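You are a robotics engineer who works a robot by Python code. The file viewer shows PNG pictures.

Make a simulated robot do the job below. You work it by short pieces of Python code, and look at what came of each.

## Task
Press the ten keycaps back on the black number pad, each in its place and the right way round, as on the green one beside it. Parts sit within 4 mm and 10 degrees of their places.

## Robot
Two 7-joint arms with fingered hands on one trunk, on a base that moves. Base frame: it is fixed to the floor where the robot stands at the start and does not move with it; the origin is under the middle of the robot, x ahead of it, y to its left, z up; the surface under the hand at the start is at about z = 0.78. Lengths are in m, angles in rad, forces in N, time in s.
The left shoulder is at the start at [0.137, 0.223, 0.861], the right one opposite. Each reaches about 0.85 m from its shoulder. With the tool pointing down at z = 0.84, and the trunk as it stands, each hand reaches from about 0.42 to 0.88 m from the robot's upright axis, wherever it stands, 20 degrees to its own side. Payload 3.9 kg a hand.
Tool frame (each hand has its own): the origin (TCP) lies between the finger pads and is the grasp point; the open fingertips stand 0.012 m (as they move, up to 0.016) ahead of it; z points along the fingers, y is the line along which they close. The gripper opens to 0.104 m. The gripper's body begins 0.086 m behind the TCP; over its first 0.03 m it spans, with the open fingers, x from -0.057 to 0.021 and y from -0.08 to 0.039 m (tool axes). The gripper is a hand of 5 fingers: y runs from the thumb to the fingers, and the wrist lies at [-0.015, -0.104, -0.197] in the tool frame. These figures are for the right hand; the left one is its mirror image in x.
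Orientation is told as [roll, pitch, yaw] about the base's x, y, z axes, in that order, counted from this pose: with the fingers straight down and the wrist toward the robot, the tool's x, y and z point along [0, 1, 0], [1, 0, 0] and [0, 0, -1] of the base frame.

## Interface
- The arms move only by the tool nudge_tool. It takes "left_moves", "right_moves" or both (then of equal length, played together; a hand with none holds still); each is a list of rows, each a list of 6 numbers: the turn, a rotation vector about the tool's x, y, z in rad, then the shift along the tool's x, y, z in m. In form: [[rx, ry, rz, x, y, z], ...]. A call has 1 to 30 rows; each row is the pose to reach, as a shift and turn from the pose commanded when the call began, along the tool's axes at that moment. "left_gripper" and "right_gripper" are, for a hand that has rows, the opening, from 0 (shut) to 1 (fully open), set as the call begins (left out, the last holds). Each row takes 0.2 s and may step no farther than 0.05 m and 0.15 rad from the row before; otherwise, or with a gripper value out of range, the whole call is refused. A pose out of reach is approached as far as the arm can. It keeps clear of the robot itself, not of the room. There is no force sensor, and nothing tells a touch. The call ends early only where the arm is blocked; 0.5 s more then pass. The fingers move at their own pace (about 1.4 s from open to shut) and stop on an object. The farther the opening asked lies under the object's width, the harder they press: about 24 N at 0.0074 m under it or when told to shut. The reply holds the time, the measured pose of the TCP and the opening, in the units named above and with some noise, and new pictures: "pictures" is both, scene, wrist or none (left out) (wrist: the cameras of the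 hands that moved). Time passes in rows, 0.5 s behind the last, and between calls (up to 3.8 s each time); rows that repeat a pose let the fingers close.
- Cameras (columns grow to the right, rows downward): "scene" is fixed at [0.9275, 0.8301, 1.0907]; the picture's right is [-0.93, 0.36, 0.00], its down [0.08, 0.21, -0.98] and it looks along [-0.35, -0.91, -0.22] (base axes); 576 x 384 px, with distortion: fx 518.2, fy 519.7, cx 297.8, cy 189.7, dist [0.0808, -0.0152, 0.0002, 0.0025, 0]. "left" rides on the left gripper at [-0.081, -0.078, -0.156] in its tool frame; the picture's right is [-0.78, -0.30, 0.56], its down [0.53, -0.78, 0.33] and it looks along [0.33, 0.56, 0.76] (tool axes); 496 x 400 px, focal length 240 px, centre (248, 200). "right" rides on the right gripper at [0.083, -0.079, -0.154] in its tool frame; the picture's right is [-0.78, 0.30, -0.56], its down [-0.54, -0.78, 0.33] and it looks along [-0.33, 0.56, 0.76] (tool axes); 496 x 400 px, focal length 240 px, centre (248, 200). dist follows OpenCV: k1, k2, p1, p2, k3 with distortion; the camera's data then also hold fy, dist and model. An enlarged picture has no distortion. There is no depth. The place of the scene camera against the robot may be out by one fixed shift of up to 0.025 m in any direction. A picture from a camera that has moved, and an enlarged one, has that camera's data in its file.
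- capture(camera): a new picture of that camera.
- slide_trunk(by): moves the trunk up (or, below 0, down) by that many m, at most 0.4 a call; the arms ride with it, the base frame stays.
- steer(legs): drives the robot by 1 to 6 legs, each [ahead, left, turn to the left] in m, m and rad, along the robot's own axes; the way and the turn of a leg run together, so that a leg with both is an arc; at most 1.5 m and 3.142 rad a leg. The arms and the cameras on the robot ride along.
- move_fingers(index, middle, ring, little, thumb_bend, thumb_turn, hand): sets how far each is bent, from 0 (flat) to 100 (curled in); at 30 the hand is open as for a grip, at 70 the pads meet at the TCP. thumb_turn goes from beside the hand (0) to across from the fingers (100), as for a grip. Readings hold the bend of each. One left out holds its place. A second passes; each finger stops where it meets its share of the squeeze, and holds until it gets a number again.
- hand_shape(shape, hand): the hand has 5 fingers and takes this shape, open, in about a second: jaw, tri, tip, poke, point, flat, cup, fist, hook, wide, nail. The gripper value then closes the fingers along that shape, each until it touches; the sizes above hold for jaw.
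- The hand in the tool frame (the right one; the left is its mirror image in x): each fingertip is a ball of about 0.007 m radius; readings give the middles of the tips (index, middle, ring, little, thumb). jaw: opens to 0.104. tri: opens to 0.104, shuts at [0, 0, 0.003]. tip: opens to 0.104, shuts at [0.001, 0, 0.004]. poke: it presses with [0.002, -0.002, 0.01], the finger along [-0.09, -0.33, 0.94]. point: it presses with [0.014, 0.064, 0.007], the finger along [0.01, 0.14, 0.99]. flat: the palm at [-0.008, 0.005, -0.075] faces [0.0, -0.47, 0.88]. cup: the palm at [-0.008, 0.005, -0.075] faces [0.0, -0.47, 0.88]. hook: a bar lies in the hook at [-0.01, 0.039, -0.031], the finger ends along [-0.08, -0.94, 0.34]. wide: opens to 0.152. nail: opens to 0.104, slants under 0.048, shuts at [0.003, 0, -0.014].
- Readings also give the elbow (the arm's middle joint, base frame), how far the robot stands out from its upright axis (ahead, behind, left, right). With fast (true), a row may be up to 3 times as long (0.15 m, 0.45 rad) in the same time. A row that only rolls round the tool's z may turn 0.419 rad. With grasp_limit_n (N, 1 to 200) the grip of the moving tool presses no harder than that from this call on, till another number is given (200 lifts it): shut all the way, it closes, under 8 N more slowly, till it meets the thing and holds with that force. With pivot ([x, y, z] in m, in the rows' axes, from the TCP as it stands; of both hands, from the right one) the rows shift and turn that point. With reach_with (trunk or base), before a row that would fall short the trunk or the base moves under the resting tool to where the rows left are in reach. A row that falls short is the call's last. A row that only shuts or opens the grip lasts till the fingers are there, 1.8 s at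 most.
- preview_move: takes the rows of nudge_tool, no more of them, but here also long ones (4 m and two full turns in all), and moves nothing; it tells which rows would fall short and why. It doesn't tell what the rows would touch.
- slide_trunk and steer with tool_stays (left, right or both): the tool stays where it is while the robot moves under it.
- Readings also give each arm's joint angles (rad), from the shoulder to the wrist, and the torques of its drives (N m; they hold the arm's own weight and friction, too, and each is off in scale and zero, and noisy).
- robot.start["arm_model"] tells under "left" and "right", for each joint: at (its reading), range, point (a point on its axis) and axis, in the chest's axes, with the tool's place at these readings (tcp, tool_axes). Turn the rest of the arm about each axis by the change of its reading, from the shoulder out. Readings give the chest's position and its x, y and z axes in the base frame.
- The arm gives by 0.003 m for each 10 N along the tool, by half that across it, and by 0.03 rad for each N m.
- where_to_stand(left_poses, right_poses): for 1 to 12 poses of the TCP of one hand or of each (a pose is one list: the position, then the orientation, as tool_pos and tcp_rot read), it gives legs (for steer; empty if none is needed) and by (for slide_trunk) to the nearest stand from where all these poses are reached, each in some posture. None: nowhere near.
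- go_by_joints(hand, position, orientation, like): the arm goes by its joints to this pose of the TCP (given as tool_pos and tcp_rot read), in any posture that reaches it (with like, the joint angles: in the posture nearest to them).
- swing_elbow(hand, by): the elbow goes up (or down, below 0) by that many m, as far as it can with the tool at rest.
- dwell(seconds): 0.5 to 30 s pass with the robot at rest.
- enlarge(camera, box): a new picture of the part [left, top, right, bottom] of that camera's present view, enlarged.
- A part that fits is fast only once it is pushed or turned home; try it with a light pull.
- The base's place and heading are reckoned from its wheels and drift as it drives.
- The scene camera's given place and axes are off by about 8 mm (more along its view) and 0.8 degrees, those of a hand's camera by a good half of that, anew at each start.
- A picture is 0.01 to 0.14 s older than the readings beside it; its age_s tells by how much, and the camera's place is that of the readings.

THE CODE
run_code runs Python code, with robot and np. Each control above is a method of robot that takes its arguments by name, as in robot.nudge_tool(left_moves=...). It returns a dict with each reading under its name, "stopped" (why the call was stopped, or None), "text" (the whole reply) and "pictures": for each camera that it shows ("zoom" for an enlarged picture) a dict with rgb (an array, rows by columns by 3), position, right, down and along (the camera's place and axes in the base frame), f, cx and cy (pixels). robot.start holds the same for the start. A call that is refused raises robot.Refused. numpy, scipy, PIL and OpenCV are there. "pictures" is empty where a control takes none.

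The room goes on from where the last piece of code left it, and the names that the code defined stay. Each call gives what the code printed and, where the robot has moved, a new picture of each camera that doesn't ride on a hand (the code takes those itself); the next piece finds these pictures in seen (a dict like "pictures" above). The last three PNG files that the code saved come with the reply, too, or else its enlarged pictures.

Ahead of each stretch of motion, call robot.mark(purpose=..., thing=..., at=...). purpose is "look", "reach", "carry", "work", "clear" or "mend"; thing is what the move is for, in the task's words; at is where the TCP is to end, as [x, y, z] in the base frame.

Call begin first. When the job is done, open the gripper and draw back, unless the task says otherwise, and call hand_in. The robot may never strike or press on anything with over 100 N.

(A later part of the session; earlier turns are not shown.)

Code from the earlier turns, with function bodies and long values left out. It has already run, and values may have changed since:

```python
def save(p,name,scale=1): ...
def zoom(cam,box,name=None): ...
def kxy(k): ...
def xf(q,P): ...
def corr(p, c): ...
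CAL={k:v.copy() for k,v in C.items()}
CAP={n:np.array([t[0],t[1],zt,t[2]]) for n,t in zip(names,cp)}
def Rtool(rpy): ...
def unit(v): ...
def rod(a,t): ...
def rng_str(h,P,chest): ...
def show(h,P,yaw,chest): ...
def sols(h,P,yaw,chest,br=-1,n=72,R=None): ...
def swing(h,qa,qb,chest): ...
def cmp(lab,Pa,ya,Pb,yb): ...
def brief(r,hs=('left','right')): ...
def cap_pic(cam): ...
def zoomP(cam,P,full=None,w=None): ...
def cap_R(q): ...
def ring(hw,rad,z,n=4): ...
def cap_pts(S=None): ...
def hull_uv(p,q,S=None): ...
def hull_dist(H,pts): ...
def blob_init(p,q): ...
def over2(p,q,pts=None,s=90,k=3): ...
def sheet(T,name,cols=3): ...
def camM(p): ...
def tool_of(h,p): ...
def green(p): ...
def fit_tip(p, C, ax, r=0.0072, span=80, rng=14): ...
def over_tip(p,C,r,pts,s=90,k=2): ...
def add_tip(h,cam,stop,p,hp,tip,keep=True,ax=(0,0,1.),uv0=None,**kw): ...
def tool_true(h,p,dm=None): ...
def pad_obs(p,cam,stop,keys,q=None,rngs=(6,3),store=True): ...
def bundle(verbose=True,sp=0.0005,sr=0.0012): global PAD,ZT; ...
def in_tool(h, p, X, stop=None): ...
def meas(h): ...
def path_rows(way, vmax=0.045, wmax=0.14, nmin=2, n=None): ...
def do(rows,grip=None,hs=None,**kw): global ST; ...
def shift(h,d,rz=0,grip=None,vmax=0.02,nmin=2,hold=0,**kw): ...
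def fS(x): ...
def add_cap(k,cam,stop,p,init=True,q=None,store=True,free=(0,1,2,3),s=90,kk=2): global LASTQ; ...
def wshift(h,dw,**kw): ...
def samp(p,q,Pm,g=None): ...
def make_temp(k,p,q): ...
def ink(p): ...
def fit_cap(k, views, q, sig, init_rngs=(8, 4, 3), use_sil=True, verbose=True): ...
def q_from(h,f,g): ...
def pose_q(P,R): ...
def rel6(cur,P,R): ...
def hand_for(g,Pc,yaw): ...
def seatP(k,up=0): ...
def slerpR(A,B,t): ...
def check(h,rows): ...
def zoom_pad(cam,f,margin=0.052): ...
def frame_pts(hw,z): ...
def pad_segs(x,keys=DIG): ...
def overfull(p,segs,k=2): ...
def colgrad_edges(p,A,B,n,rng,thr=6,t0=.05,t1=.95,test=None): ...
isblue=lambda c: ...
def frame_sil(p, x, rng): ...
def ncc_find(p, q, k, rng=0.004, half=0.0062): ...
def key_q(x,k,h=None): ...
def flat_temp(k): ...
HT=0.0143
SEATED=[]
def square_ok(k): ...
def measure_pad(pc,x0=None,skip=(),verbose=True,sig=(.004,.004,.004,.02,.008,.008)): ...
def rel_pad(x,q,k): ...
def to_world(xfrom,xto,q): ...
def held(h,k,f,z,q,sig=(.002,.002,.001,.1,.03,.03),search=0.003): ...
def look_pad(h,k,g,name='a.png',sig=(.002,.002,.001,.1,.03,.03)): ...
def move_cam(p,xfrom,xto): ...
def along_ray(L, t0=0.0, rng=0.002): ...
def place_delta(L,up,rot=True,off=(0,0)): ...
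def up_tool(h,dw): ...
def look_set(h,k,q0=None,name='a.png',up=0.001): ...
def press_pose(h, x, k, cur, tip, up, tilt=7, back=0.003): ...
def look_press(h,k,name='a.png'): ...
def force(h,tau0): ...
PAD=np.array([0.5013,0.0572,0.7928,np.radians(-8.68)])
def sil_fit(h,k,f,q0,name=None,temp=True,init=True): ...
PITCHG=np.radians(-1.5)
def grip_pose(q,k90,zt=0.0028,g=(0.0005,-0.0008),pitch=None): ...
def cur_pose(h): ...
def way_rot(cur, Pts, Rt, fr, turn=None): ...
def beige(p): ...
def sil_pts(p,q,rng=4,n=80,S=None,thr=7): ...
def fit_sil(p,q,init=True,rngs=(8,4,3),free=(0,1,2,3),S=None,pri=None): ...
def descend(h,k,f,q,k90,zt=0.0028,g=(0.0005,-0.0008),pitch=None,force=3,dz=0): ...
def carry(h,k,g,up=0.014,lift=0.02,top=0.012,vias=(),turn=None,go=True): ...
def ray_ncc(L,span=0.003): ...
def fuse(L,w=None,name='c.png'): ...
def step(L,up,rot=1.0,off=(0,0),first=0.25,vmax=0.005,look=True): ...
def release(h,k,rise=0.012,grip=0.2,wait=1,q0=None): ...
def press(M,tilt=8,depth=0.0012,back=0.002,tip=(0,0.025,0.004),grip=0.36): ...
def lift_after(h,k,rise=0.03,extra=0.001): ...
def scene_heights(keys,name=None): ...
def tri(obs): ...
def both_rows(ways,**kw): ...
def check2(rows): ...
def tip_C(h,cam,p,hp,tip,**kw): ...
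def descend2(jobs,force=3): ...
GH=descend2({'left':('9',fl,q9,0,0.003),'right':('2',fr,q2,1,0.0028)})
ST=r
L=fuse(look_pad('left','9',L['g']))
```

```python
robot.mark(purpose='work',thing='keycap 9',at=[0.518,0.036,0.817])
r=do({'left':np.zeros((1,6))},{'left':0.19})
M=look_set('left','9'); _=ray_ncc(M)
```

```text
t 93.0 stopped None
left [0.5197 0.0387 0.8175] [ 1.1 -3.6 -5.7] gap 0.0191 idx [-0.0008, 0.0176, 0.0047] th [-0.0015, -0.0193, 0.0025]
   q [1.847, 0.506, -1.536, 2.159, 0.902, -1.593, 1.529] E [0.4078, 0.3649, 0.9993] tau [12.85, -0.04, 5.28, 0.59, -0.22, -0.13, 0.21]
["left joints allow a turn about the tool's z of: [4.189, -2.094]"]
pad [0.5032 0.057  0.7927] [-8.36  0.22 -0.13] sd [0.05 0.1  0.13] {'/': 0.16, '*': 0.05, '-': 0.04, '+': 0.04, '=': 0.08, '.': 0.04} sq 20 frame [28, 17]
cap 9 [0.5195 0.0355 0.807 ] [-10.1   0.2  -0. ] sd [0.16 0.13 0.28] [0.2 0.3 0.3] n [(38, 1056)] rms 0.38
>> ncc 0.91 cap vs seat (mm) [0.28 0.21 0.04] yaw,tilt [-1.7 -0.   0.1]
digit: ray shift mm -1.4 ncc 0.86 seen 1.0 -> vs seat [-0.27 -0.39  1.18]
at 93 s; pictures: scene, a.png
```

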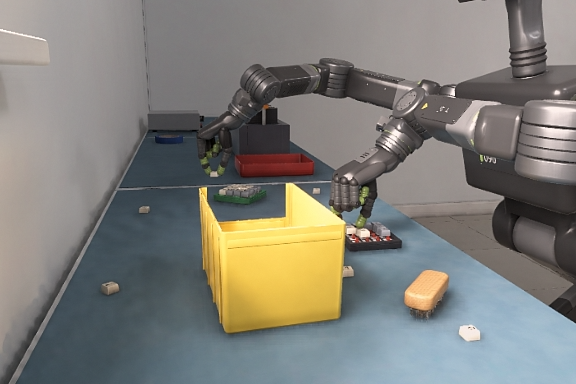

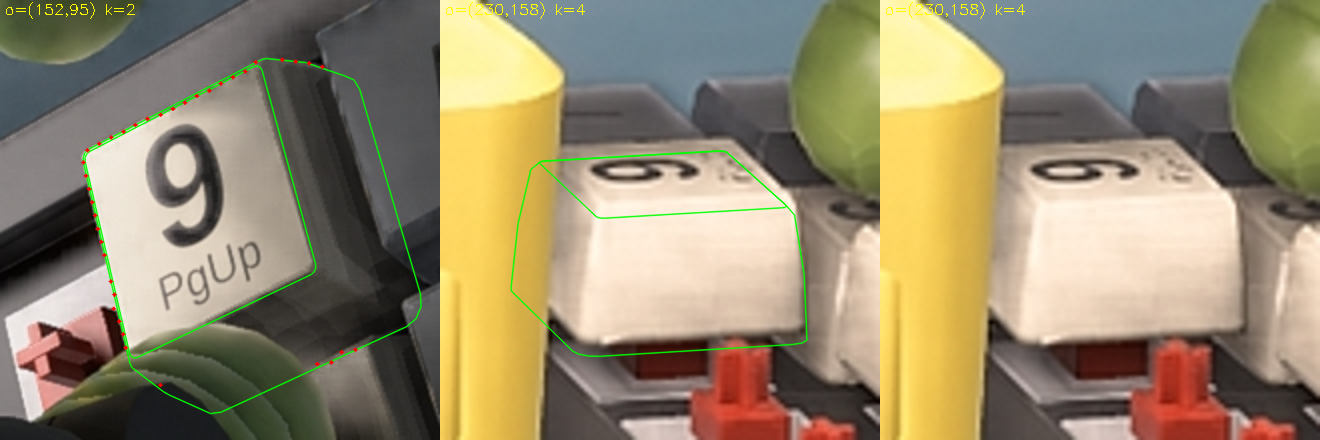

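```python
def press(M,tilt=8,depth=0.0005,back=0.002,tip=(0,0.025,0.004),grip=0.36):
    h,k=M['h'],M['k']; cur=tool_true(h,M['f']); tau0=np.array(ST[h+'_joint torques'])
    P1,R1=press_pose(h,M['x'],k,cur,tip,0.014,tilt,back); P2,_=press_pose(h,M['x'],k,cur,tip,depth,tilt,back)
    robot.mark(purpose='work',thing='keycap '+k,at=P2.round(3).tolist())
    zs0=xf(M['x'],kxy(k)+[0,0,HT])[2]+0.0036+0.0135; w=[]
    if cur[0][2]<zs0-0.002: w.append(rel6(cur,np.r_[cur[0][:2],zs0],slerpR(cur[1],R1,0.15)))
    w+=[rel6(cur,np.r_[((cur[0]+P1)/2)[:2],max(zs0,P1[2])+0.001],slerpR(cur[1],R1,0.65)),rel6(cur,P1,R1)]
    A=path_rows(w,vmax=0.012); B=[rel6(cur,P1+(P2-P1)*t,R1) for t in(0.2,0.5,0.75,0.92,1)]
    do({h:np.vstack([A,B])},{h:grip})
    f,z,zs_=look_press(h,k,'b.png'); x=measure_pad(corr(zoom_pad(h,f),CAL[h]),skip=(k,)); P,R=tool_true(h,f)
    print('index ball vs seat',((cap_R(x).T@(P+R@ST[h+'_fingertips'][0]-x[:3])-kxy(k)-[0,0,HT])*1e3).round(1),'force',force(h,tau0).round(1))
press(M)
```

```text
t 95.7 stopped None
left [0.4932 0.0379 0.8183] [-0.3  7.4 -5.6] gap 0.0391 idx [0.0, 0.025, 0.0025] th [0.0008, -0.0266, 0.0028]
   q [1.838, 0.504, -1.461, 2.11, 1.126, -1.616, 1.475] E [0.4056, 0.3629, 0.9986] tau [10.17, -0.48, 3.33, 0.76, 0.19, -0.05, 0.31]
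["left joints allow a turn about the tool's z of: [4.014, -2.269]"]
pad [0.5041 0.0569 0.7935] [-8.51  0.24 -0.16] sd [0.05 0.08 0.14] {'*': 0.06, '-': 0.02, '+': 0.02, '5': 0.27, '6': 0.31} sq 19 frame [17, 28]
index ball vs seat [-1.1  0.1  5.4] force [ 0.4 -1.1 -6.5]
at 96 s; pictures: scene, b.png
```

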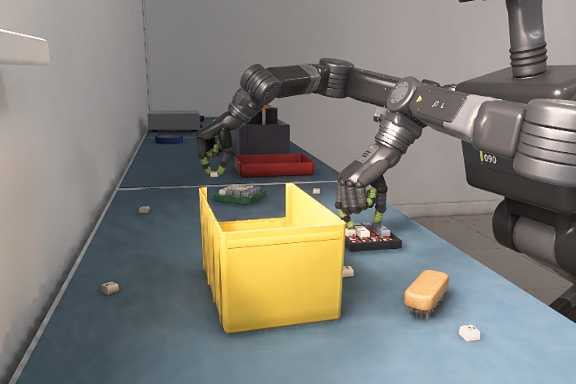

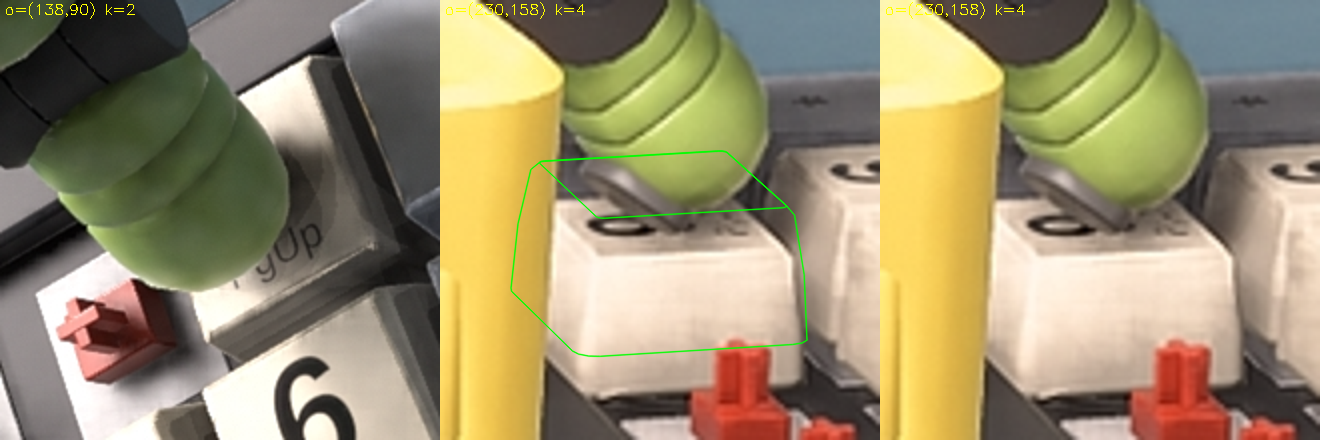

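```python
def carry_way(h,k,g,up=0.014,lift=0.02,top=0.012,vias=(),turn=None):
    cur=cur_pose(h); Pt,Rt=hand_for(g,seatP(k,up)+PADOFF[h],PAD[3]); zc=max(Pt[2]+top,cur[0][2]+lift+0.01); D=Pt-cur[0]; n=np.linalg.norm(D[:2]); e=min(0.2,0.02/n)
    pts=([cur[0]+[0,0,lift]+D*[e*.3,e*.3,0]] if lift>0 else [])+[np.array(v,float) for v in vias]
    if not vias: pts.append(np.r_[(cur[0]+D*0.45)[:2],zc+0.006])
    pts+=[np.r_[(Pt+unit(np.r_[(pts[-1]-Pt)[:2],0])*min(0.012,n*.15))[:2],Pt[2]+top*0.7],Pt]
    Ls=np.r_[0,np.cumsum(np.linalg.norm(np.diff(np.array([cur[0]]+pts),axis=0),axis=1))][1:]; l0=Ls[0]*.8 if lift>0 else 0; fr=np.clip((Ls-l0)/(Ls[-2]+.3*(Ls[-1]-Ls[-2])-l0),0,1)
    return way_rot(cur,pts,Rt,fr,turn),Pt
PADOFF={'left':np.array([0.0012,0,0]),'right':np.array([0.002,0.0005,0])}
def show_path(h,rows):
    cur=cur_pose(h); print(h,[tuple((cur[0]+cur[1]@x[3:]).round(3).tolist()) for x in rows[::2]])
SEATED.append('9')
cl=cur_pose('left'); wr,Pt=carry_way('right','2',GH['right'],up=0.016,lift=0)
wl=way_rot(cl,[cl[0]+[0,0,0.03],[0.57,0.07,0.945],[0.755,0.115,0.965]],Rtool([0,PITCHG,np.radians(29)]),[0,.4,1])
rr=path_rows(wr,vmax=0.04); rl=path_rows(wl,vmax=0.04); n=max(len(rr),len(rl)); print(len(rr),len(rl))
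rows={'right':np.vstack([rr]+[rr[-1:]]*(n-len(rr))),'left':np.vstack([rl]+[rl[-1:]]*(n-len(rl)))}
show_path('left',rows['left']); show_path('right',rows['right'])
robot.mark(purpose='carry',thing='keycap 2',at=(Pt-[0,0,0.015]).round(3).tolist())
if check2(rows): r=do(rows,{'left':0.30})
scene_heights('569')
L=fuse(look_pad('right','2',GH['right']))
```

```text
19 12
left [(0.492, 0.038, 0.824), (0.5, 0.04, 0.871), (0.549, 0.062, 0.932), (0.605, 0.081, 0.957), (0.677, 0.099, 0.968), (0.746, 0.113, 0.966), (0.755, 0.115, 0.965), (0.755, 0.115, 0.965), (0.755, 0.115, 0.965), (0.755, 0.115, 0.965)]
right [(0.679, -0.34, 0.854), (0.66, -0.3, 0.86), (0.635, -0.25, 0.866), (0.611, -0.2, 0.868), (0.587, -0.149, 0.868), (0.56, -0.094, 0.864), (0.534, -0.039, 0.857), (0.509, 0.012, 0.847), (0.49, 0.051, 0.835), (0.485, 0.062, 0.827)]
preview ['every row is in reach'] [19, 19]
t 99.9 stopped None
right [0.4859 0.0618 0.8249] [ 0.7 -1.4 79.1] gap 0.0082 idx [0.0004, 0.0113, 0.0048] th [0.0001, -0.015, 0.0031]
   q [1.979, 0.435, -1.676, 1.862, 1.679, -0.824, 0.045] E [0.4139, -0.3451, 1.0447] tau [14.87, 0.53, 7.05, -0.75, -0.12, 0.86, 0.07]
left [0.7562 0.1152 0.9606] [ 0.6 -1.1 28.9] gap 0.0295 idx [-0.0004, 0.022, 0.004] th [-0.0003, -0.0227, 0.0024]
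   q [2.065, 0.169, -1.468, 0.899, 1.042, -1.597, 1.161] E [0.4256, 0.2561, 1.0759] tau [19.11, 0.34, 4.64, 0.1, -0.94, 0.29, 0.33]
["left joints allow a turn about the tool's z of: [1.571, -0.524]", "right joints allow a turn about the tool's z of: [2.967, -2.793]"]
{'5': 'dz 0.0 dx -0.2 (0.95)', '6': 'dz 0.0 dx -0.4 (0.96)', '9': 'dz 0.0 dx -0.2 (0.94)'}
pad [0.4996 0.056  0.7935] [-8.78  0.1  -0.19] sd [0.09 0.07 0.16] {'/': 0.04, '*': 0.11, '-': 0.06, '+': 0.06, '=': 0.09, '.': 0.12} sq 16 frame [12, 18]
cap 2 [0.4834 0.061  0.8217] [-9.9 -2.   0.4] sd [0.08 0.06 0.15] [0.1 0.2 0.2] n [(40, 1034)] rms 0.52
   ncc 0.66 in tool [ 0.28 -1.16  3.75] tilt [176.6   0.3 179.1]
>> cap vs seat (mm) [ 2.4   2.45 13.98] yaw,tilt [-1.1 -2.1  0.6]
digit: ray shift mm -1.5 ncc 0.86 seen 0.32 -> vs seat [ 1.81  1.86 15.22]
ray shift mm -1.17 n 63 med 0.5 -> vs seat [ 1.94  1.99 14.95]
== fused [ 1.85  1.9  15.14] [-1.1 -2.1  0.6] in tool [ 0.8 -1.7  2.6]
at 100 s; pictures: scene, a.png
```

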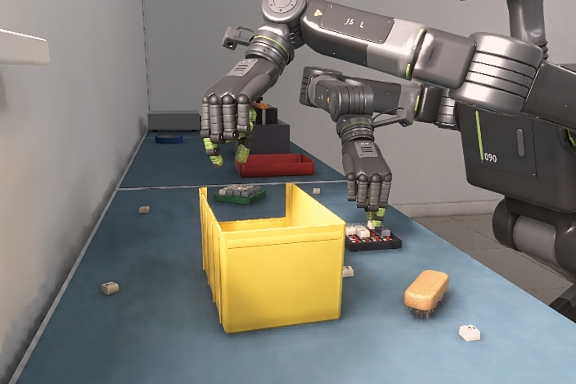

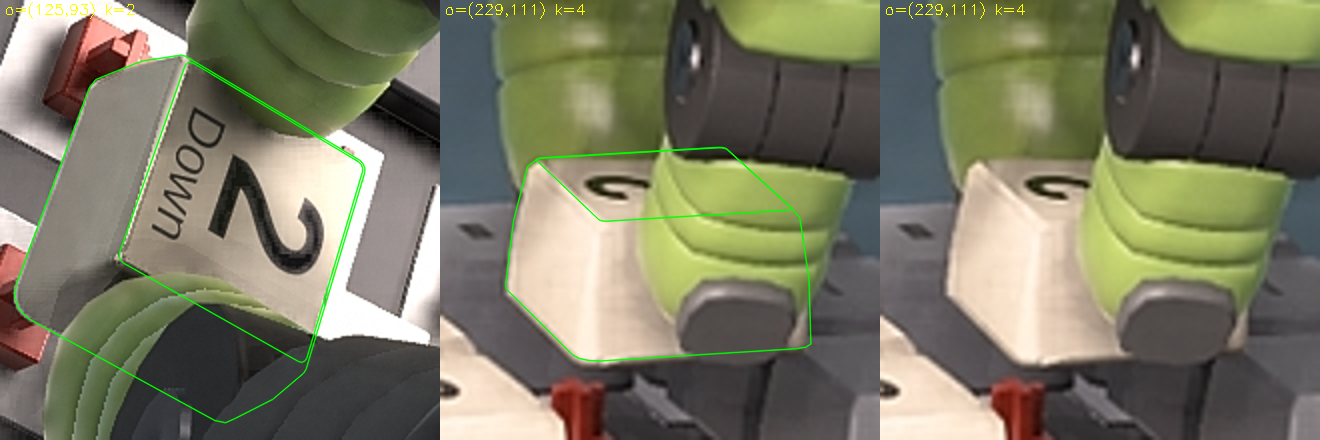

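```python
L=step(L,0.0062,rot=0.8,first=0.2,vmax=0.004)
```

```text
t 101.1 stopped None
right [0.4841 0.061  0.8174] [ 0.4 -2.9 80.1] gap 0.0082 idx [0.0004, 0.0113, 0.0048] th [0.0001, -0.015, 0.0031]
   q [1.988, 0.452, -1.698, 1.885, 1.682, -0.778, 0.026] E [0.4082, -0.3489, 1.0387] tau [14.61, -0.27, 7.19, -1.26, 0.02, 0.78, -0.06]
["right joints allow a turn about the tool's z of: [2.967, -2.967]"]
pad [0.5    0.0565 0.7931] [-8.68  0.14 -0.12] sd [0.12 0.11 0.21] {'/': 0.39, '*': 0.05, '-': 0.1, '+': 0.03, '=': 0.11, '.': 0.09} sq 15 frame [12, 18]
cap 2 [0.4817 0.0604 0.8138] [-9.1 -0.8 -0. ] sd [0.08 0.07 0.15] [0.1 0.2 0.2] n [(46, 1030)] rms 0.53
   ncc 0.68 in tool [ 0.41 -1.3   3.49] tilt [176.4   0.5 179.3]
>> cap vs seat (mm) [0.45 1.09 6.4 ] yaw,tilt [-0.4 -0.9  0.1]
digit: ray shift mm -1.0 ncc 0.89 seen 0.33 -> vs seat [0.06 0.67 7.22]
ray shift mm -0.74 n 60 med 0.5 -> vs seat [0.16 0.78 7.  ]
== fused [0.09 0.7  7.15] [-0.4 -0.9  0.1] in tool [ 0.8 -1.7  2.7]
at 101 s; pictures: scene, a.png
```

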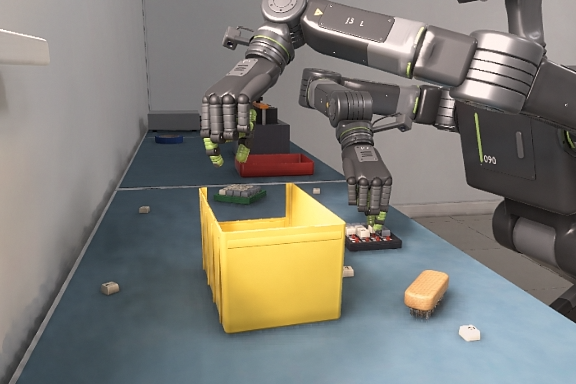

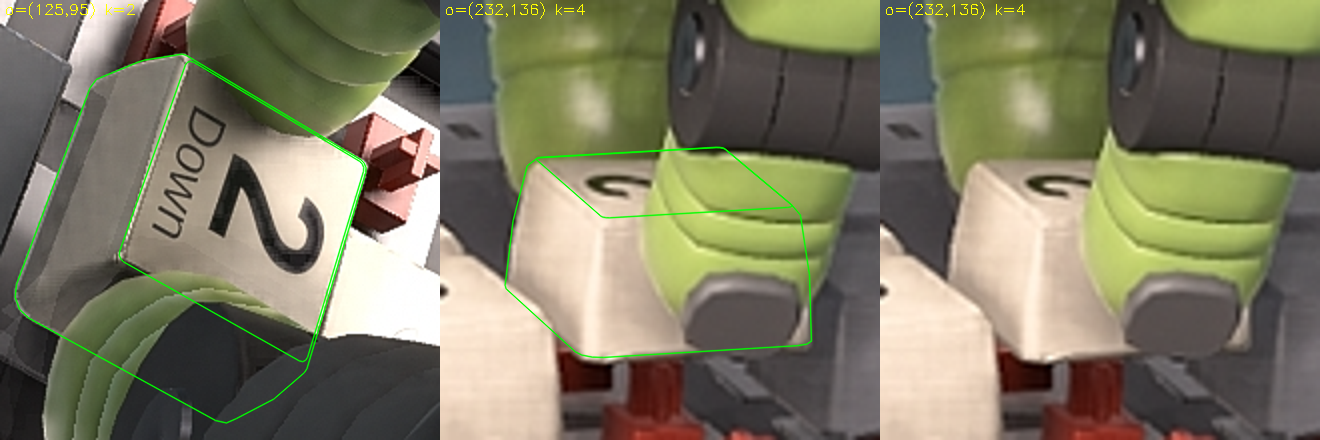

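```python
robot.mark(purpose='work',thing='keycap 2',at=[0.484,0.060,0.812])
L=step(L,0.002,rot=0,first=0.25,vmax=0.003,off=(0.0001,0))
```

```text
t 102.2 stopped None
right [0.4843 0.0599 0.8134] [ 0.5 -2.9 80.1] gap 0.0082 idx [0.0013, 0.0112, 0.0048] th [0.0001, -0.015, 0.0031]
   q [1.979, 0.457, -1.702, 1.887, 1.674, -0.773, 0.024] E [0.4099, -0.3479, 1.0328] tau [14.9, -0.27, 6.86, -1.34, -0.14, 0.71, 0.01]
["right joints allow a turn about the tool's z of: [2.967, -2.967]"]
pad [0.5004 0.0573 0.7935] [-8.8   0.18 -0.1 ] sd [0.1  0.07 0.15] {'/': 0.05, '*': 0.15, '-': 0.15, '+': 0.04, '=': 0.06, '.': 0.11} sq 14 frame [13, 17]
cap 2 [0.4822 0.0598 0.8098] [-9.  -0.7  2.3] sd [0.08 0.06 0.14] [0.1 0.2 0.2] n [(47, 1038)] rms 0.52
   ncc 0.62 in tool [ 0.72 -1.43  3.03] tilt [176.3  -1.8 179.3]
>> cap vs seat (mm) [ 0.71 -0.32  2.08] yaw,tilt [-0.2 -0.9  2.4]
digit: ray shift mm -0.7 ncc 0.89 seen 0.36 -> vs seat [ 0.44 -0.61  2.65]
ray shift mm -0.58 n 41 med 0.49 -> vs seat [ 0.48 -0.56  2.55]
== fused [ 0.45 -0.6   2.62] [-0.2 -0.9  2.4] in tool [ 1.  -1.7  2.5]
at 102 s; pictures: scene, a.png
```

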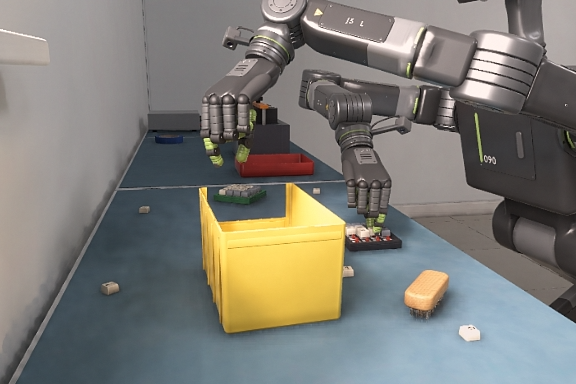

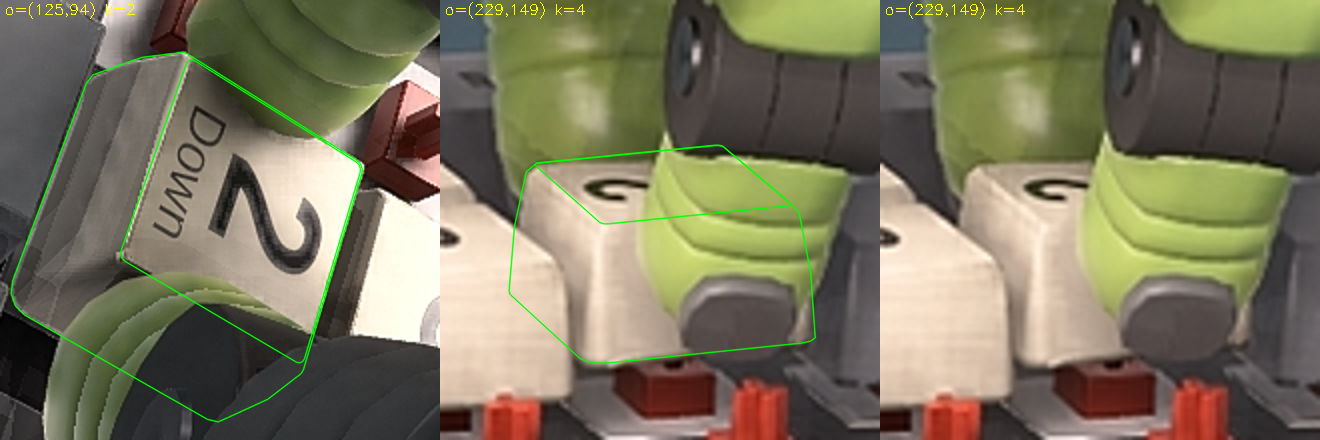

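```python
M=release('right','2',grip=0.19)
```

```text
t 104.6 stopped None
right [0.4843 0.06   0.8244] [ 0.4 -2.9 80.2] gap 0.0211 idx [0.0001, 0.0171, 0.0038] th [0.0005, -0.0177, 0.0028]
   q [1.995, 0.456, -1.684, 1.885, 1.695, -0.792, 0.023] E [0.4108, -0.3496, 1.0414] tau [15.13, 0.71, 7.32, -1.16, 0.05, 0.75, -0.06]
["right joints allow a turn about the tool's z of: [2.967, -2.967]"]
pad [0.5003 0.0563 0.7927] [-8.73  0.24 -0.31] sd [0.1  0.09 0.18] {'/': 0.17, '*': 0.02, '-': 0.06, '+': 0.05, '=': 0.07, '.': 0.08} sq 18 frame [12, 18]
cap 2 [0.4813 0.0591 0.8076] [-10.2  -0.2   0. ] sd [0.07 0.06 0.14] [0.1 0.2 0.2] n [(45, 1041)] rms 0.37
>> ncc 0.8 cap vs seat (mm) [-0.08 -0.09  0.64] yaw,tilt [-1.5 -0.5  0.3]
digit: ray shift mm -0.6 ncc 0.34 seen 1.0 -> vs seat [-0.3  -0.33  1.15]
at 105 s; pictures: scene, a.png
```

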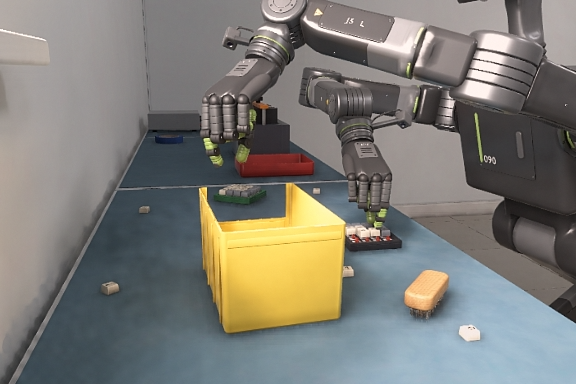

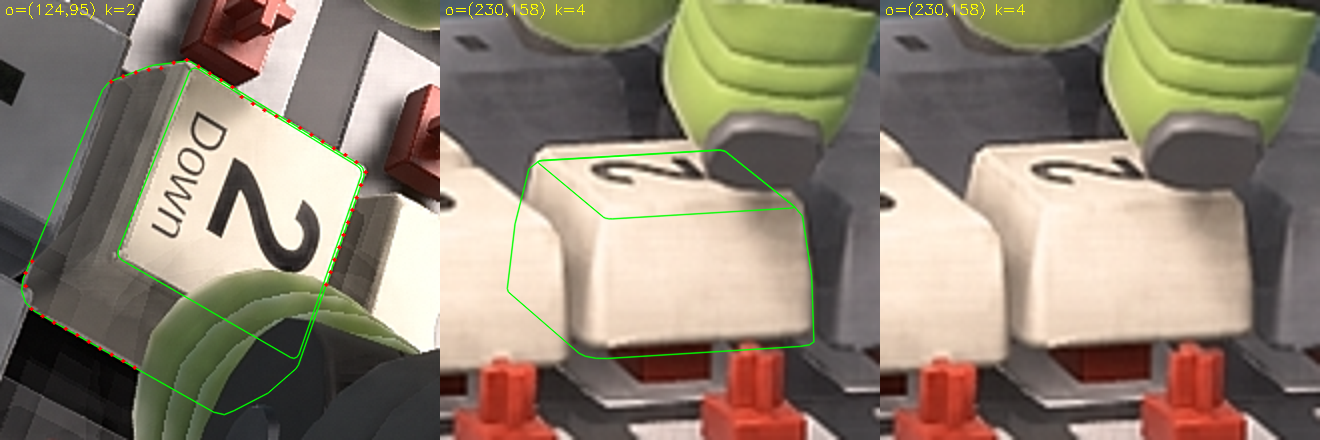

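```python
press(M)
```

```text
t 106.7 stopped None
right [0.478  0.0339 0.8173] [-0.2  7.4 80.1] gap 0.038 idx [-0.0001, 0.0238, 0.0039] th [-0.0001, -0.0262, 0.003]
   q [2.044, 0.422, -1.726, 1.862, 1.733, -0.937, 0.023] E [0.4113, -0.3383, 1.0613] tau [12.16, -0.17, 4.49, -1.03, -0.06, -0.06, -0.11]
["right joints allow a turn about the tool's z of: [2.967, -2.793]"]
pad [0.5002 0.0573 0.7926] [-8.53  0.39 -0.22] sd [0.12 0.12 0.24] {'-': 0.02, '+': 0.01, '=': 0.03, '.': 0.06} sq 13 frame [15]
index ball vs seat [ 0.2 -2.6  4. ] force [ 0.  -0.9 -7.4]
at 107 s; pictures: scene, b.png
```

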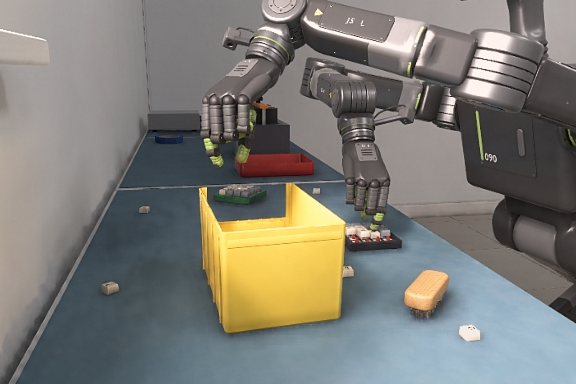

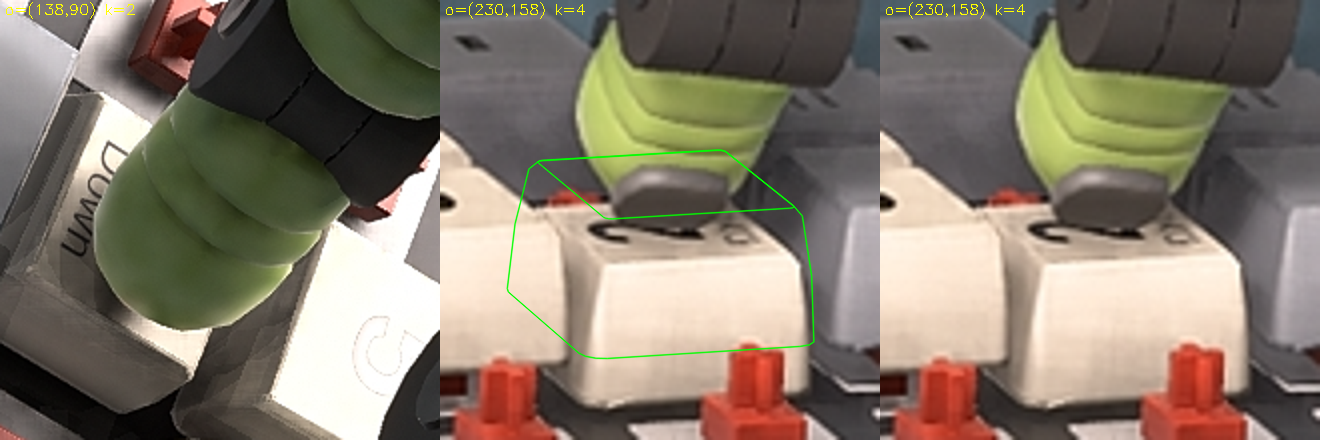

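```python
SEATED.append('2'); cr=cur_pose('right')
rows=path_rows(way_rot(cr,[cr[0]+[0.003,-0.004,0.025],[0.57,-0.12,0.868],[0.685,-0.295,0.85]],Rtool([0,PITCHG,np.radians(-28)]),[0,.5,1]))
robot.mark(purpose='reach',thing='keycaps 8 and 7',at=[0.846,-0.295,0.794])
if check('right',rows):
    r=do({'right':rows},{'right':0.29})
scene_heights('5692')
```

```text
preview: every row is in reach 21
t 111.4 stopped None
right [ 0.685  -0.2941  0.8526] [ -0.2  -1.7 -28. ] gap 0.0336 idx [0.0002, 0.0224, 0.0039] th [-0.0005, -0.0229, 0.0032]
   q [2.22, 0.782, -1.979, 1.585, 1.18, -1.26, 1.365] E [0.3397, -0.439, 1.0799] tau [16.2, -3.02, 6.45, -1.73, -0.76, 0.13, 0.03]
["right joints allow a turn about the tool's z of: [1.745, -2.269]"]
{'5': 'dz 0.0 dx -0.2 (0.95)', '6': 'dz 0.0 dx -0.4 (0.96)', '9': 'dz 0.0 dx -0.2 (0.94)', '2': 'dz 0.0 dx -0.2 (0.93)'}
at 111 s; pictures: scene, 493_zoom.png
```

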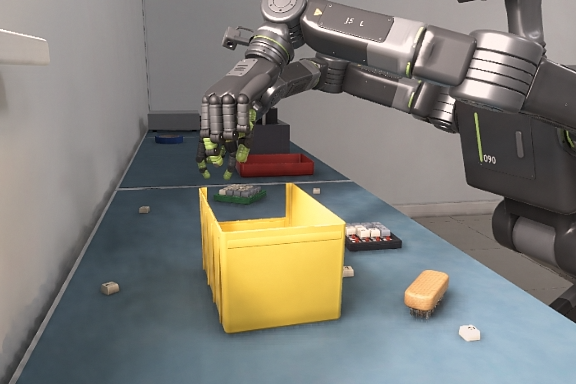

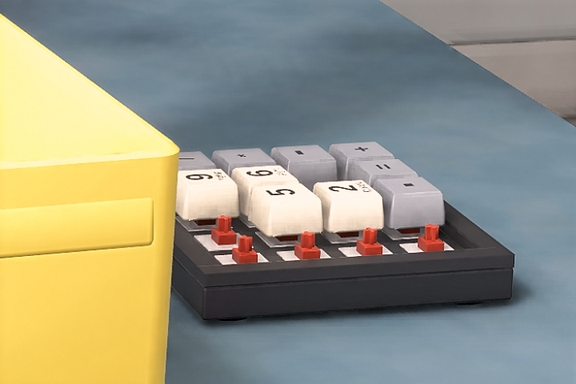

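```python
r=robot.steer(legs=[[0.14,0,0]]); ST=r; brief(r); print(r['robot x, y, heading'])
fl=cap_pic('left'); fr=cap_pic('right')
q8=sil_fit('right','8',fr,CAP['8'],'a.png'); q7=sil_fit('left','7',fl,CAP['7'],'b.png')
cr,cl=tool_true('right',fr),tool_true('left',fl)
Pr,Rr=grip_pose(q8,0); Pl,Rl=grip_pose(q7,0,g=(-0.0005,-0.0008)); Pr=Pr+[-0.001,0,0.025]; Pl=Pl+[-0.001,0,0.028]
ways={'right':way_rot(cr,[Pr],Rr,[1]),'left':way_rot(cl,[[Pl[0]-0.006,Pl[1],0.90],Pl],Rl,[1,1])}
rows=both_rows(ways,vmax=0.03); check2(rows)
```

```text
t 113.6 stopped None
left [0.8938 0.1159 0.9608] [ 0.6 -1.3 28.9] gap 0.0295 idx [-0.0004, 0.022, 0.004] th [-0.0003, -0.0227, 0.0024]
   q [2.089, 0.173, -1.501, 0.904, 1.077, -1.59, 1.168] E [0.563, 0.2616, 1.0796] tau [18.8, -0.38, 4.79, -0.49, -0.97, 0.36, 0.3]
right [ 0.8229 -0.294   0.8525] [ -0.3  -1.8 -27.9] gap 0.0335 idx [0.0002, 0.0224, 0.0039] th [-0.0005, -0.0229, 0.0032]
   q [2.22, 0.784, -1.979, 1.587, 1.18, -1.26, 1.365] E [0.4807, -0.4393, 1.0791] tau [15.13, -2.84, 6.52, -2.12, -0.69, 0.24, -0.01]
[0.1674, -0.0016, -0.003]
cap 8 [ 0.8458 -0.2935  0.7906] -28.1 n 110 e 0.14 in tool [10.4 17.  62.4]
cap 7 [0.9291 0.115  0.7903] 29.0 n 102 e 0.03 in tool [-17.6  27.1 170.7]
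preview ['every row is in reach'] [7, 7]
at 114 s; pictures: scene, a.png, b.png
```

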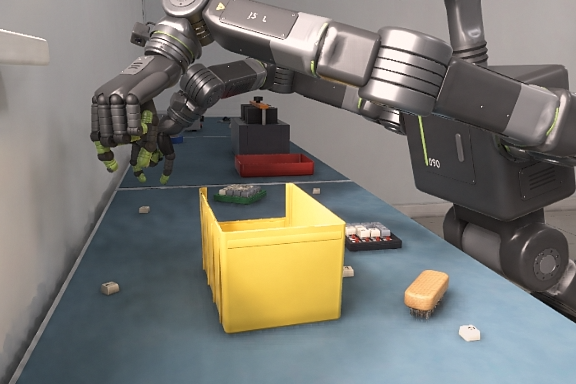

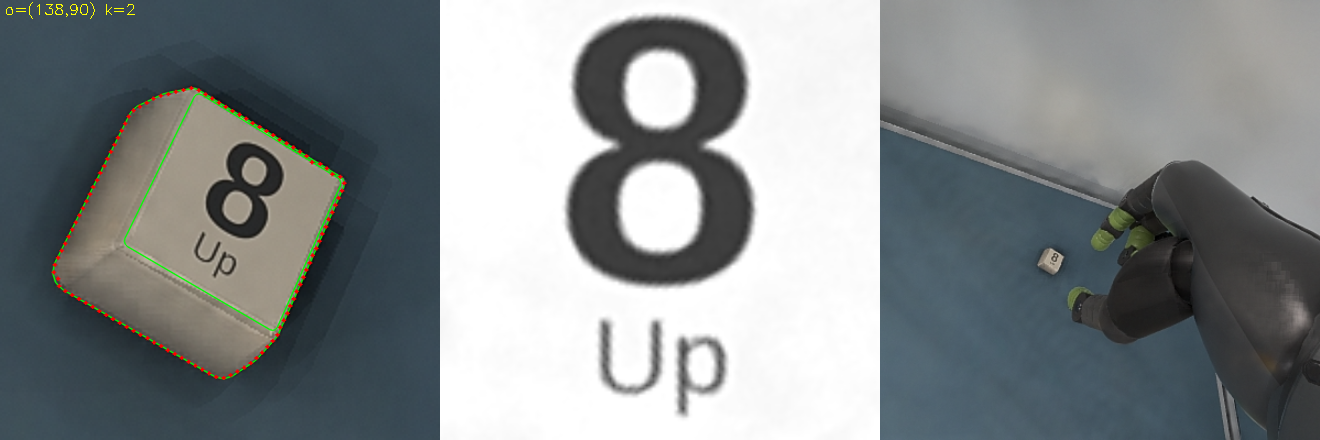

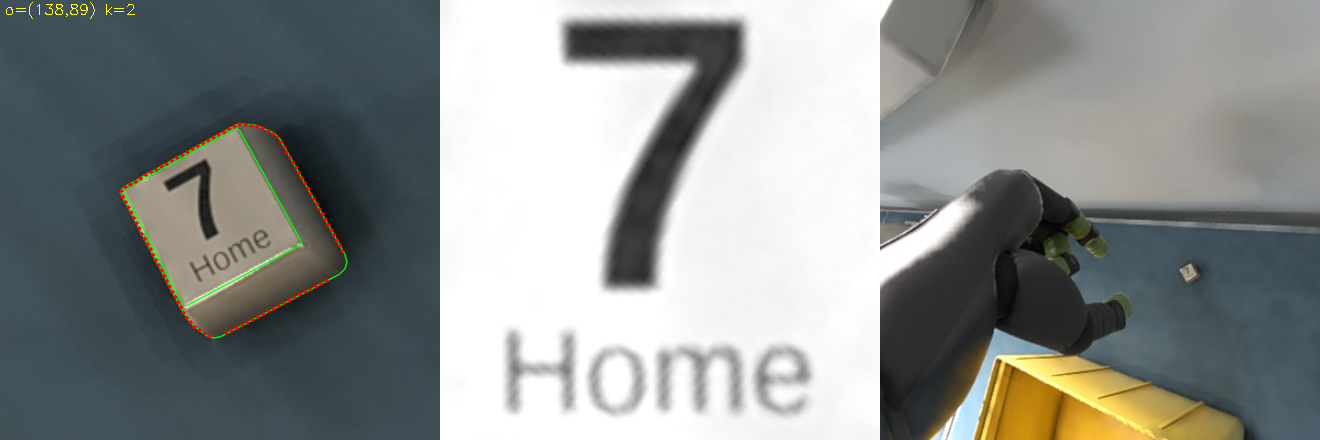

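```python
robot.mark(purpose='reach',thing='keycaps 7 and 8',at=[0.929,0.115,0.794])
r=do(rows)
fl=cap_pic('left'); fr=cap_pic('right')
q8=sil_fit('right','8',fr,q8,'a.png'); q7=sil_fit('left','7',fl,q7,'b.png')
save(zoom('scene',[120,110,420,310]),'c.png',1.5)
```

```text
t 115.3 stopped None
right [ 0.8442 -0.2965  0.8172] [ -0.3  -1.5 -28.2] gap 0.0335 idx [0.0002, 0.0224, 0.0039] th [-0.0005, -0.0229, 0.0032]
   q [2.135, 0.74, -1.983, 1.494, 1.145, -1.197, 1.368] E [0.4929, -0.4311, 1.0597] tau [16.11, -2.29, 6.46, -1.93, -0.66, 0.22, -0.03]
left [0.9277 0.1171 0.8204] [ 0.3 -1.3 28.9] gap 0.0295 idx [-0.0004, 0.022, 0.004] th [-0.0003, -0.0227, 0.0024]
   q [1.866, 0.148, -1.566, 0.836, 0.962, -1.37, 1.243] E [0.5759, 0.2508, 1.0098] tau [19.9, -0.79, 4.82, 0.07, -0.93, 0.23, 0.34]
["left joints allow a turn about the tool's z of: [1.396, -0.349]", "right joints allow a turn about the tool's z of: [1.571, -1.92]"]
cap 8 [ 0.8459 -0.2936  0.7906] -28.1 n 96 e 0.01 in tool [ 1.9 -1.8 26.8]
cap 7 [0.9281 0.1145 0.7898] 29.2 n 95 e 0.13 in tool [-1.5 -1.9 29.7]
at 115 s; pictures: scene, a.png, b.png, c.png
```

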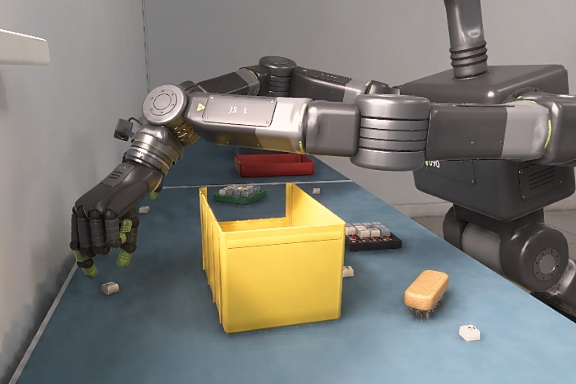

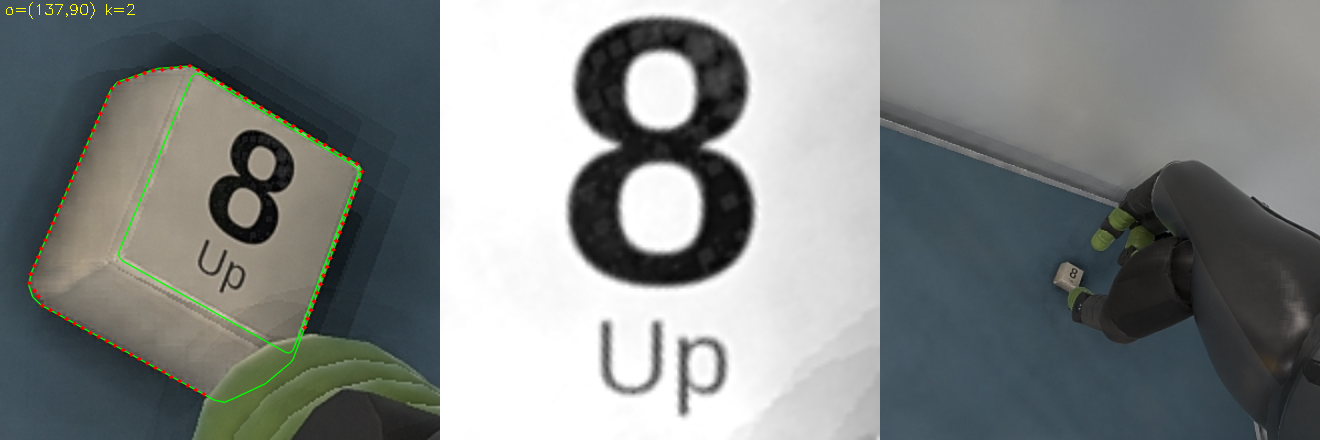

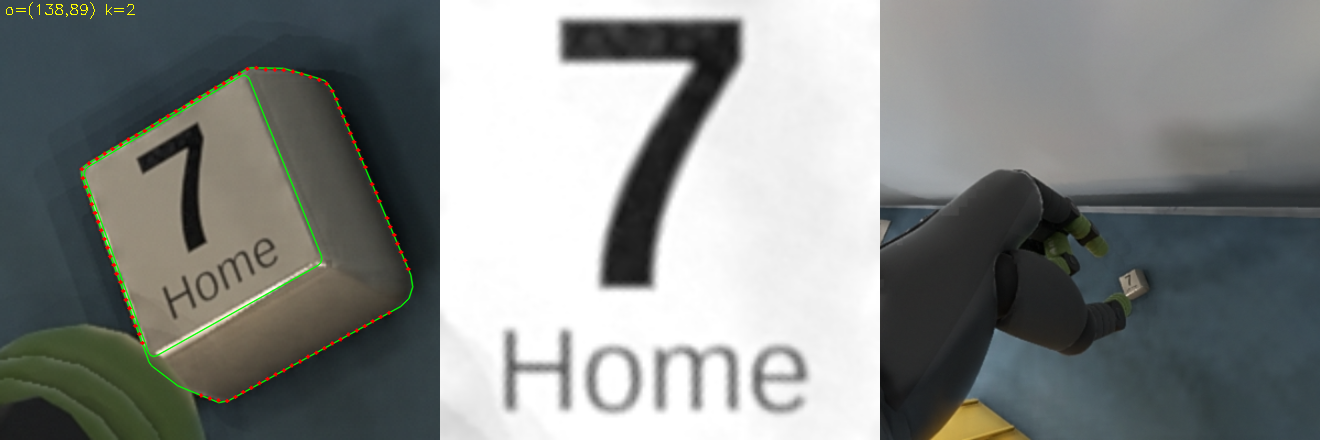

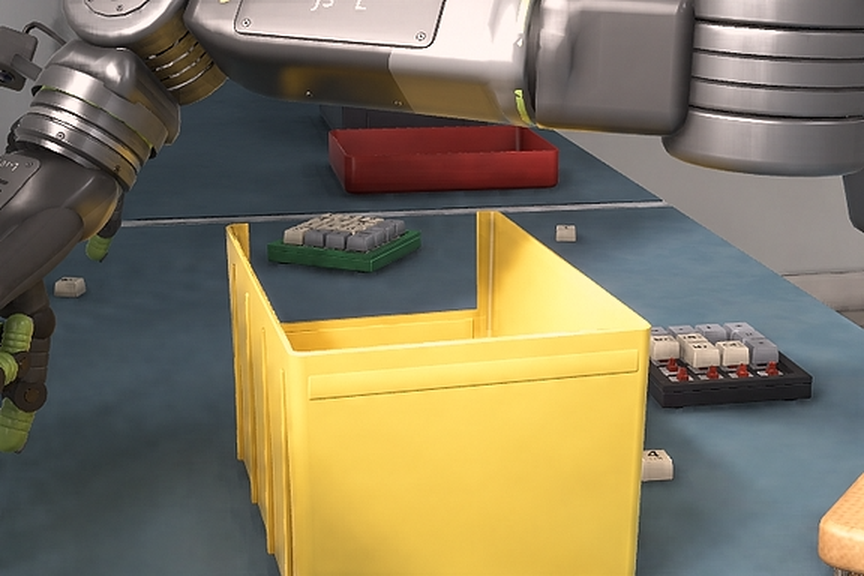

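```python
GH=descend2({'left':('7',fl,q7,0,0.0026),'right':('8',fr,q8,0,0.0031)})
```

```text
left delta [-0.0012 -0.0039 -0.0054 -0.0009 -0.0014  0.0271]
right delta [ 0.0002  0.0054 -0.0034  0.0014 -0.0013  0.0237]
t 116.6 stopped None
left [0.9281 0.1157 0.7929] [-0.2 -1.4 29.5] gap 0.0295 idx [-0.0004, 0.022, 0.004] th [-0.0003, -0.0227, 0.0024]
   q [1.82, 0.154, -1.569, 0.846, 0.93, -1.339, 1.285] E [0.5769, 0.2571, 0.992] tau [19.78, -0.72, 4.97, 0.36, -0.89, 0.18, 0.26]
right [ 0.8453 -0.2933  0.794 ] [  0.2  -1.3 -27.8] gap 0.0335 idx [0.0002, 0.0224, 0.0039] th [-0.0005, -0.0229, 0.0032]
   q [2.089, 0.742, -1.983, 1.497, 1.107, -1.159, 1.398] E [0.4959, -0.4311, 1.0509] tau [16.48, -1.95, 6.6, -1.89, -0.63, 0.13, 0.0]
["left joints allow a turn about the tool's z of: [1.396, -0.349]", "right joints allow a turn about the tool's z of: [1.571, -1.92]"]
t 118.6 stopped None
left [0.9281 0.1158 0.7933] [-0.2 -1.4 29.5] gap 0.0081 idx [-0.0009, 0.0103, 0.0054] th [-0.0001, -0.0161, 0.0034]
   q [1.82, 0.154, -1.569, 0.846, 0.93, -1.339, 1.283] E [0.5782, 0.2547, 0.9883] tau [19.38, -0.52, 4.6, 0.33, -0.84, 0.16, 0.29]
right [ 0.8447 -0.2923  0.794 ] [  0.2  -1.3 -28. ] gap 0.0107 idx [0.0005, 0.0137, 0.0035] th [0.0003, -0.0133, 0.0026]
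   q [2.089, 0.744, -1.983, 1.501, 1.105, -1.161, 1.4] E [0.4952, -0.4321, 1.0489] tau [16.3, -1.7, 6.0, -1.52, -0.54, 0.06, -0.04]
["left joints allow a turn about the tool's z of: [1.396, -0.349]", "right joints allow a turn about the tool's z of: [1.571, -1.92]"]
cap 7 [0.9289 0.1142 0.7912] [27.4 -0.3  0.1] sd [0.03 0.1  0.15] [0.1 0.2 0.2] n [(43, 810)] rms 0.31
   ncc 0.92 in tool [-0.4  -1.54  2.63] tilt [180.   -1.6  91.9]
cap 8 [ 0.8466 -0.2942  0.7902] [-27.7   0.1  -0.2] sd [0.03 0.1  0.15] [0.1 0.2 0.2] n [(45, 729)] rms 0.34
   ncc 0.94 in tool [-0.68  0.78  3.26] tilt [179.9  -1.3  89.8]
at 119 s; pictures: scene, b.png
```

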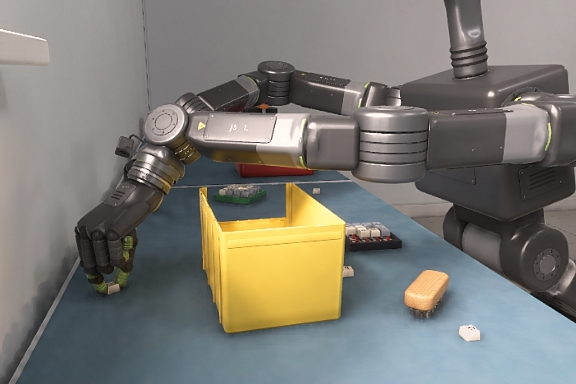

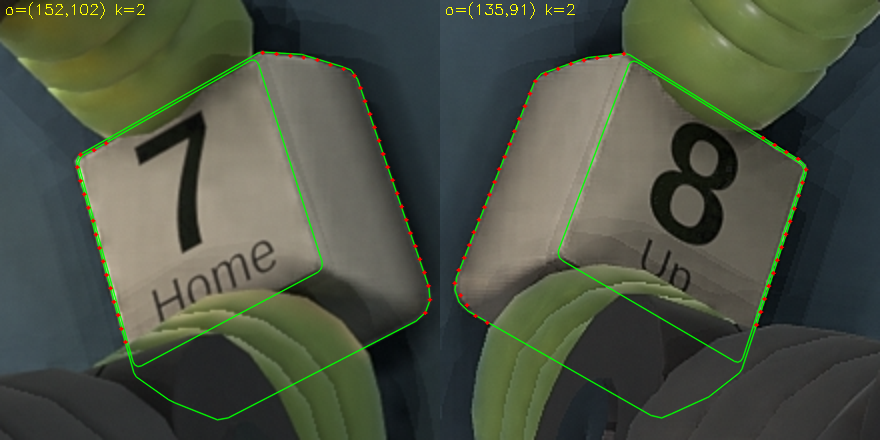

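```python
cr,cl=meas('right'),meas('left')
ways={'right':[rel6(cr,cr[0]+[0,0,0.02],cr[1]),rel6(cr,cr[0]+[-0.025,0,0.06],cr[1])],'left':[rel6(cl,cl[0]+[0,0,0.03],cl[1]),rel6(cl,cl[0]+[-0.03,0,0.152],cl[1])]}
rows=both_rows(ways,vmax=0.035)
robot.mark(purpose='carry',thing='keycaps 8 and 7',at=[0.520,0.054,0.816])
if check2(rows): r=do(rows)
T=[]
for h,k in(('left','7'),('right','8')):
    f2=cap_pic(h); qp=q_from(h,f2,GH[h]); z=zoomP(h,qp[:3],f2); _,GH[h],im=held(h,k,f2,z,qp); T.append(im)
sheet(T,'a.png',2)
```

```text
preview ['every row is in reach'] [7, 7]
t 120.4 stopped None
right [ 0.8201 -0.2929  0.8555] [  0.3  -1.5 -27.9] gap 0.0106 idx [0.0005, 0.0137, 0.0035] th [0.0003, -0.0133, 0.0026]
   q [2.208, 0.799, -1.957, 1.604, 1.175, -1.271, 1.367] E [0.4772, -0.4421, 1.0787] tau [15.73, -2.3, 6.7, -1.91, -0.6, 0.14, -0.05]
left [0.8992 0.1164 0.9443] [-0.2 -1.4 29.5] gap 0.0081 idx [-0.0009, 0.0103, 0.0054] th [-0.0001, -0.0161, 0.0034]
   q [2.044, 0.187, -1.473, 0.925, 1.031, -1.574, 1.194] E [0.5679, 0.266, 1.0693] tau [18.94, -0.48, 4.88, 0.02, -0.84, 0.2, 0.28]
["left joints allow a turn about the tool's z of: [1.571, -0.524]", "right joints allow a turn about the tool's z of: [1.745, -2.269]"]
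cap 7 [0.898  0.1155 0.9432] [27.6 -0.1  1.4] sd [0.03 0.11 0.16] [0.1 0.2 0.2] n [(47, 706)] rms 0.35
   ncc 0.95 in tool [-0.35 -1.47  2.93] tilt [-179.8   -2.9   91.7]
cap 8 [ 0.8208 -0.2951  0.8509] [-27.4  -0.1   0.3] sd [0.04 0.1  0.15] [0.1 0.2 0.2] n [(46, 774)] rms 0.47
   ncc 0.92 in tool [-0.69  0.64  3.48] tilt [179.6  -1.8  89.7]
at 120 s; pictures: scene, a.png
```

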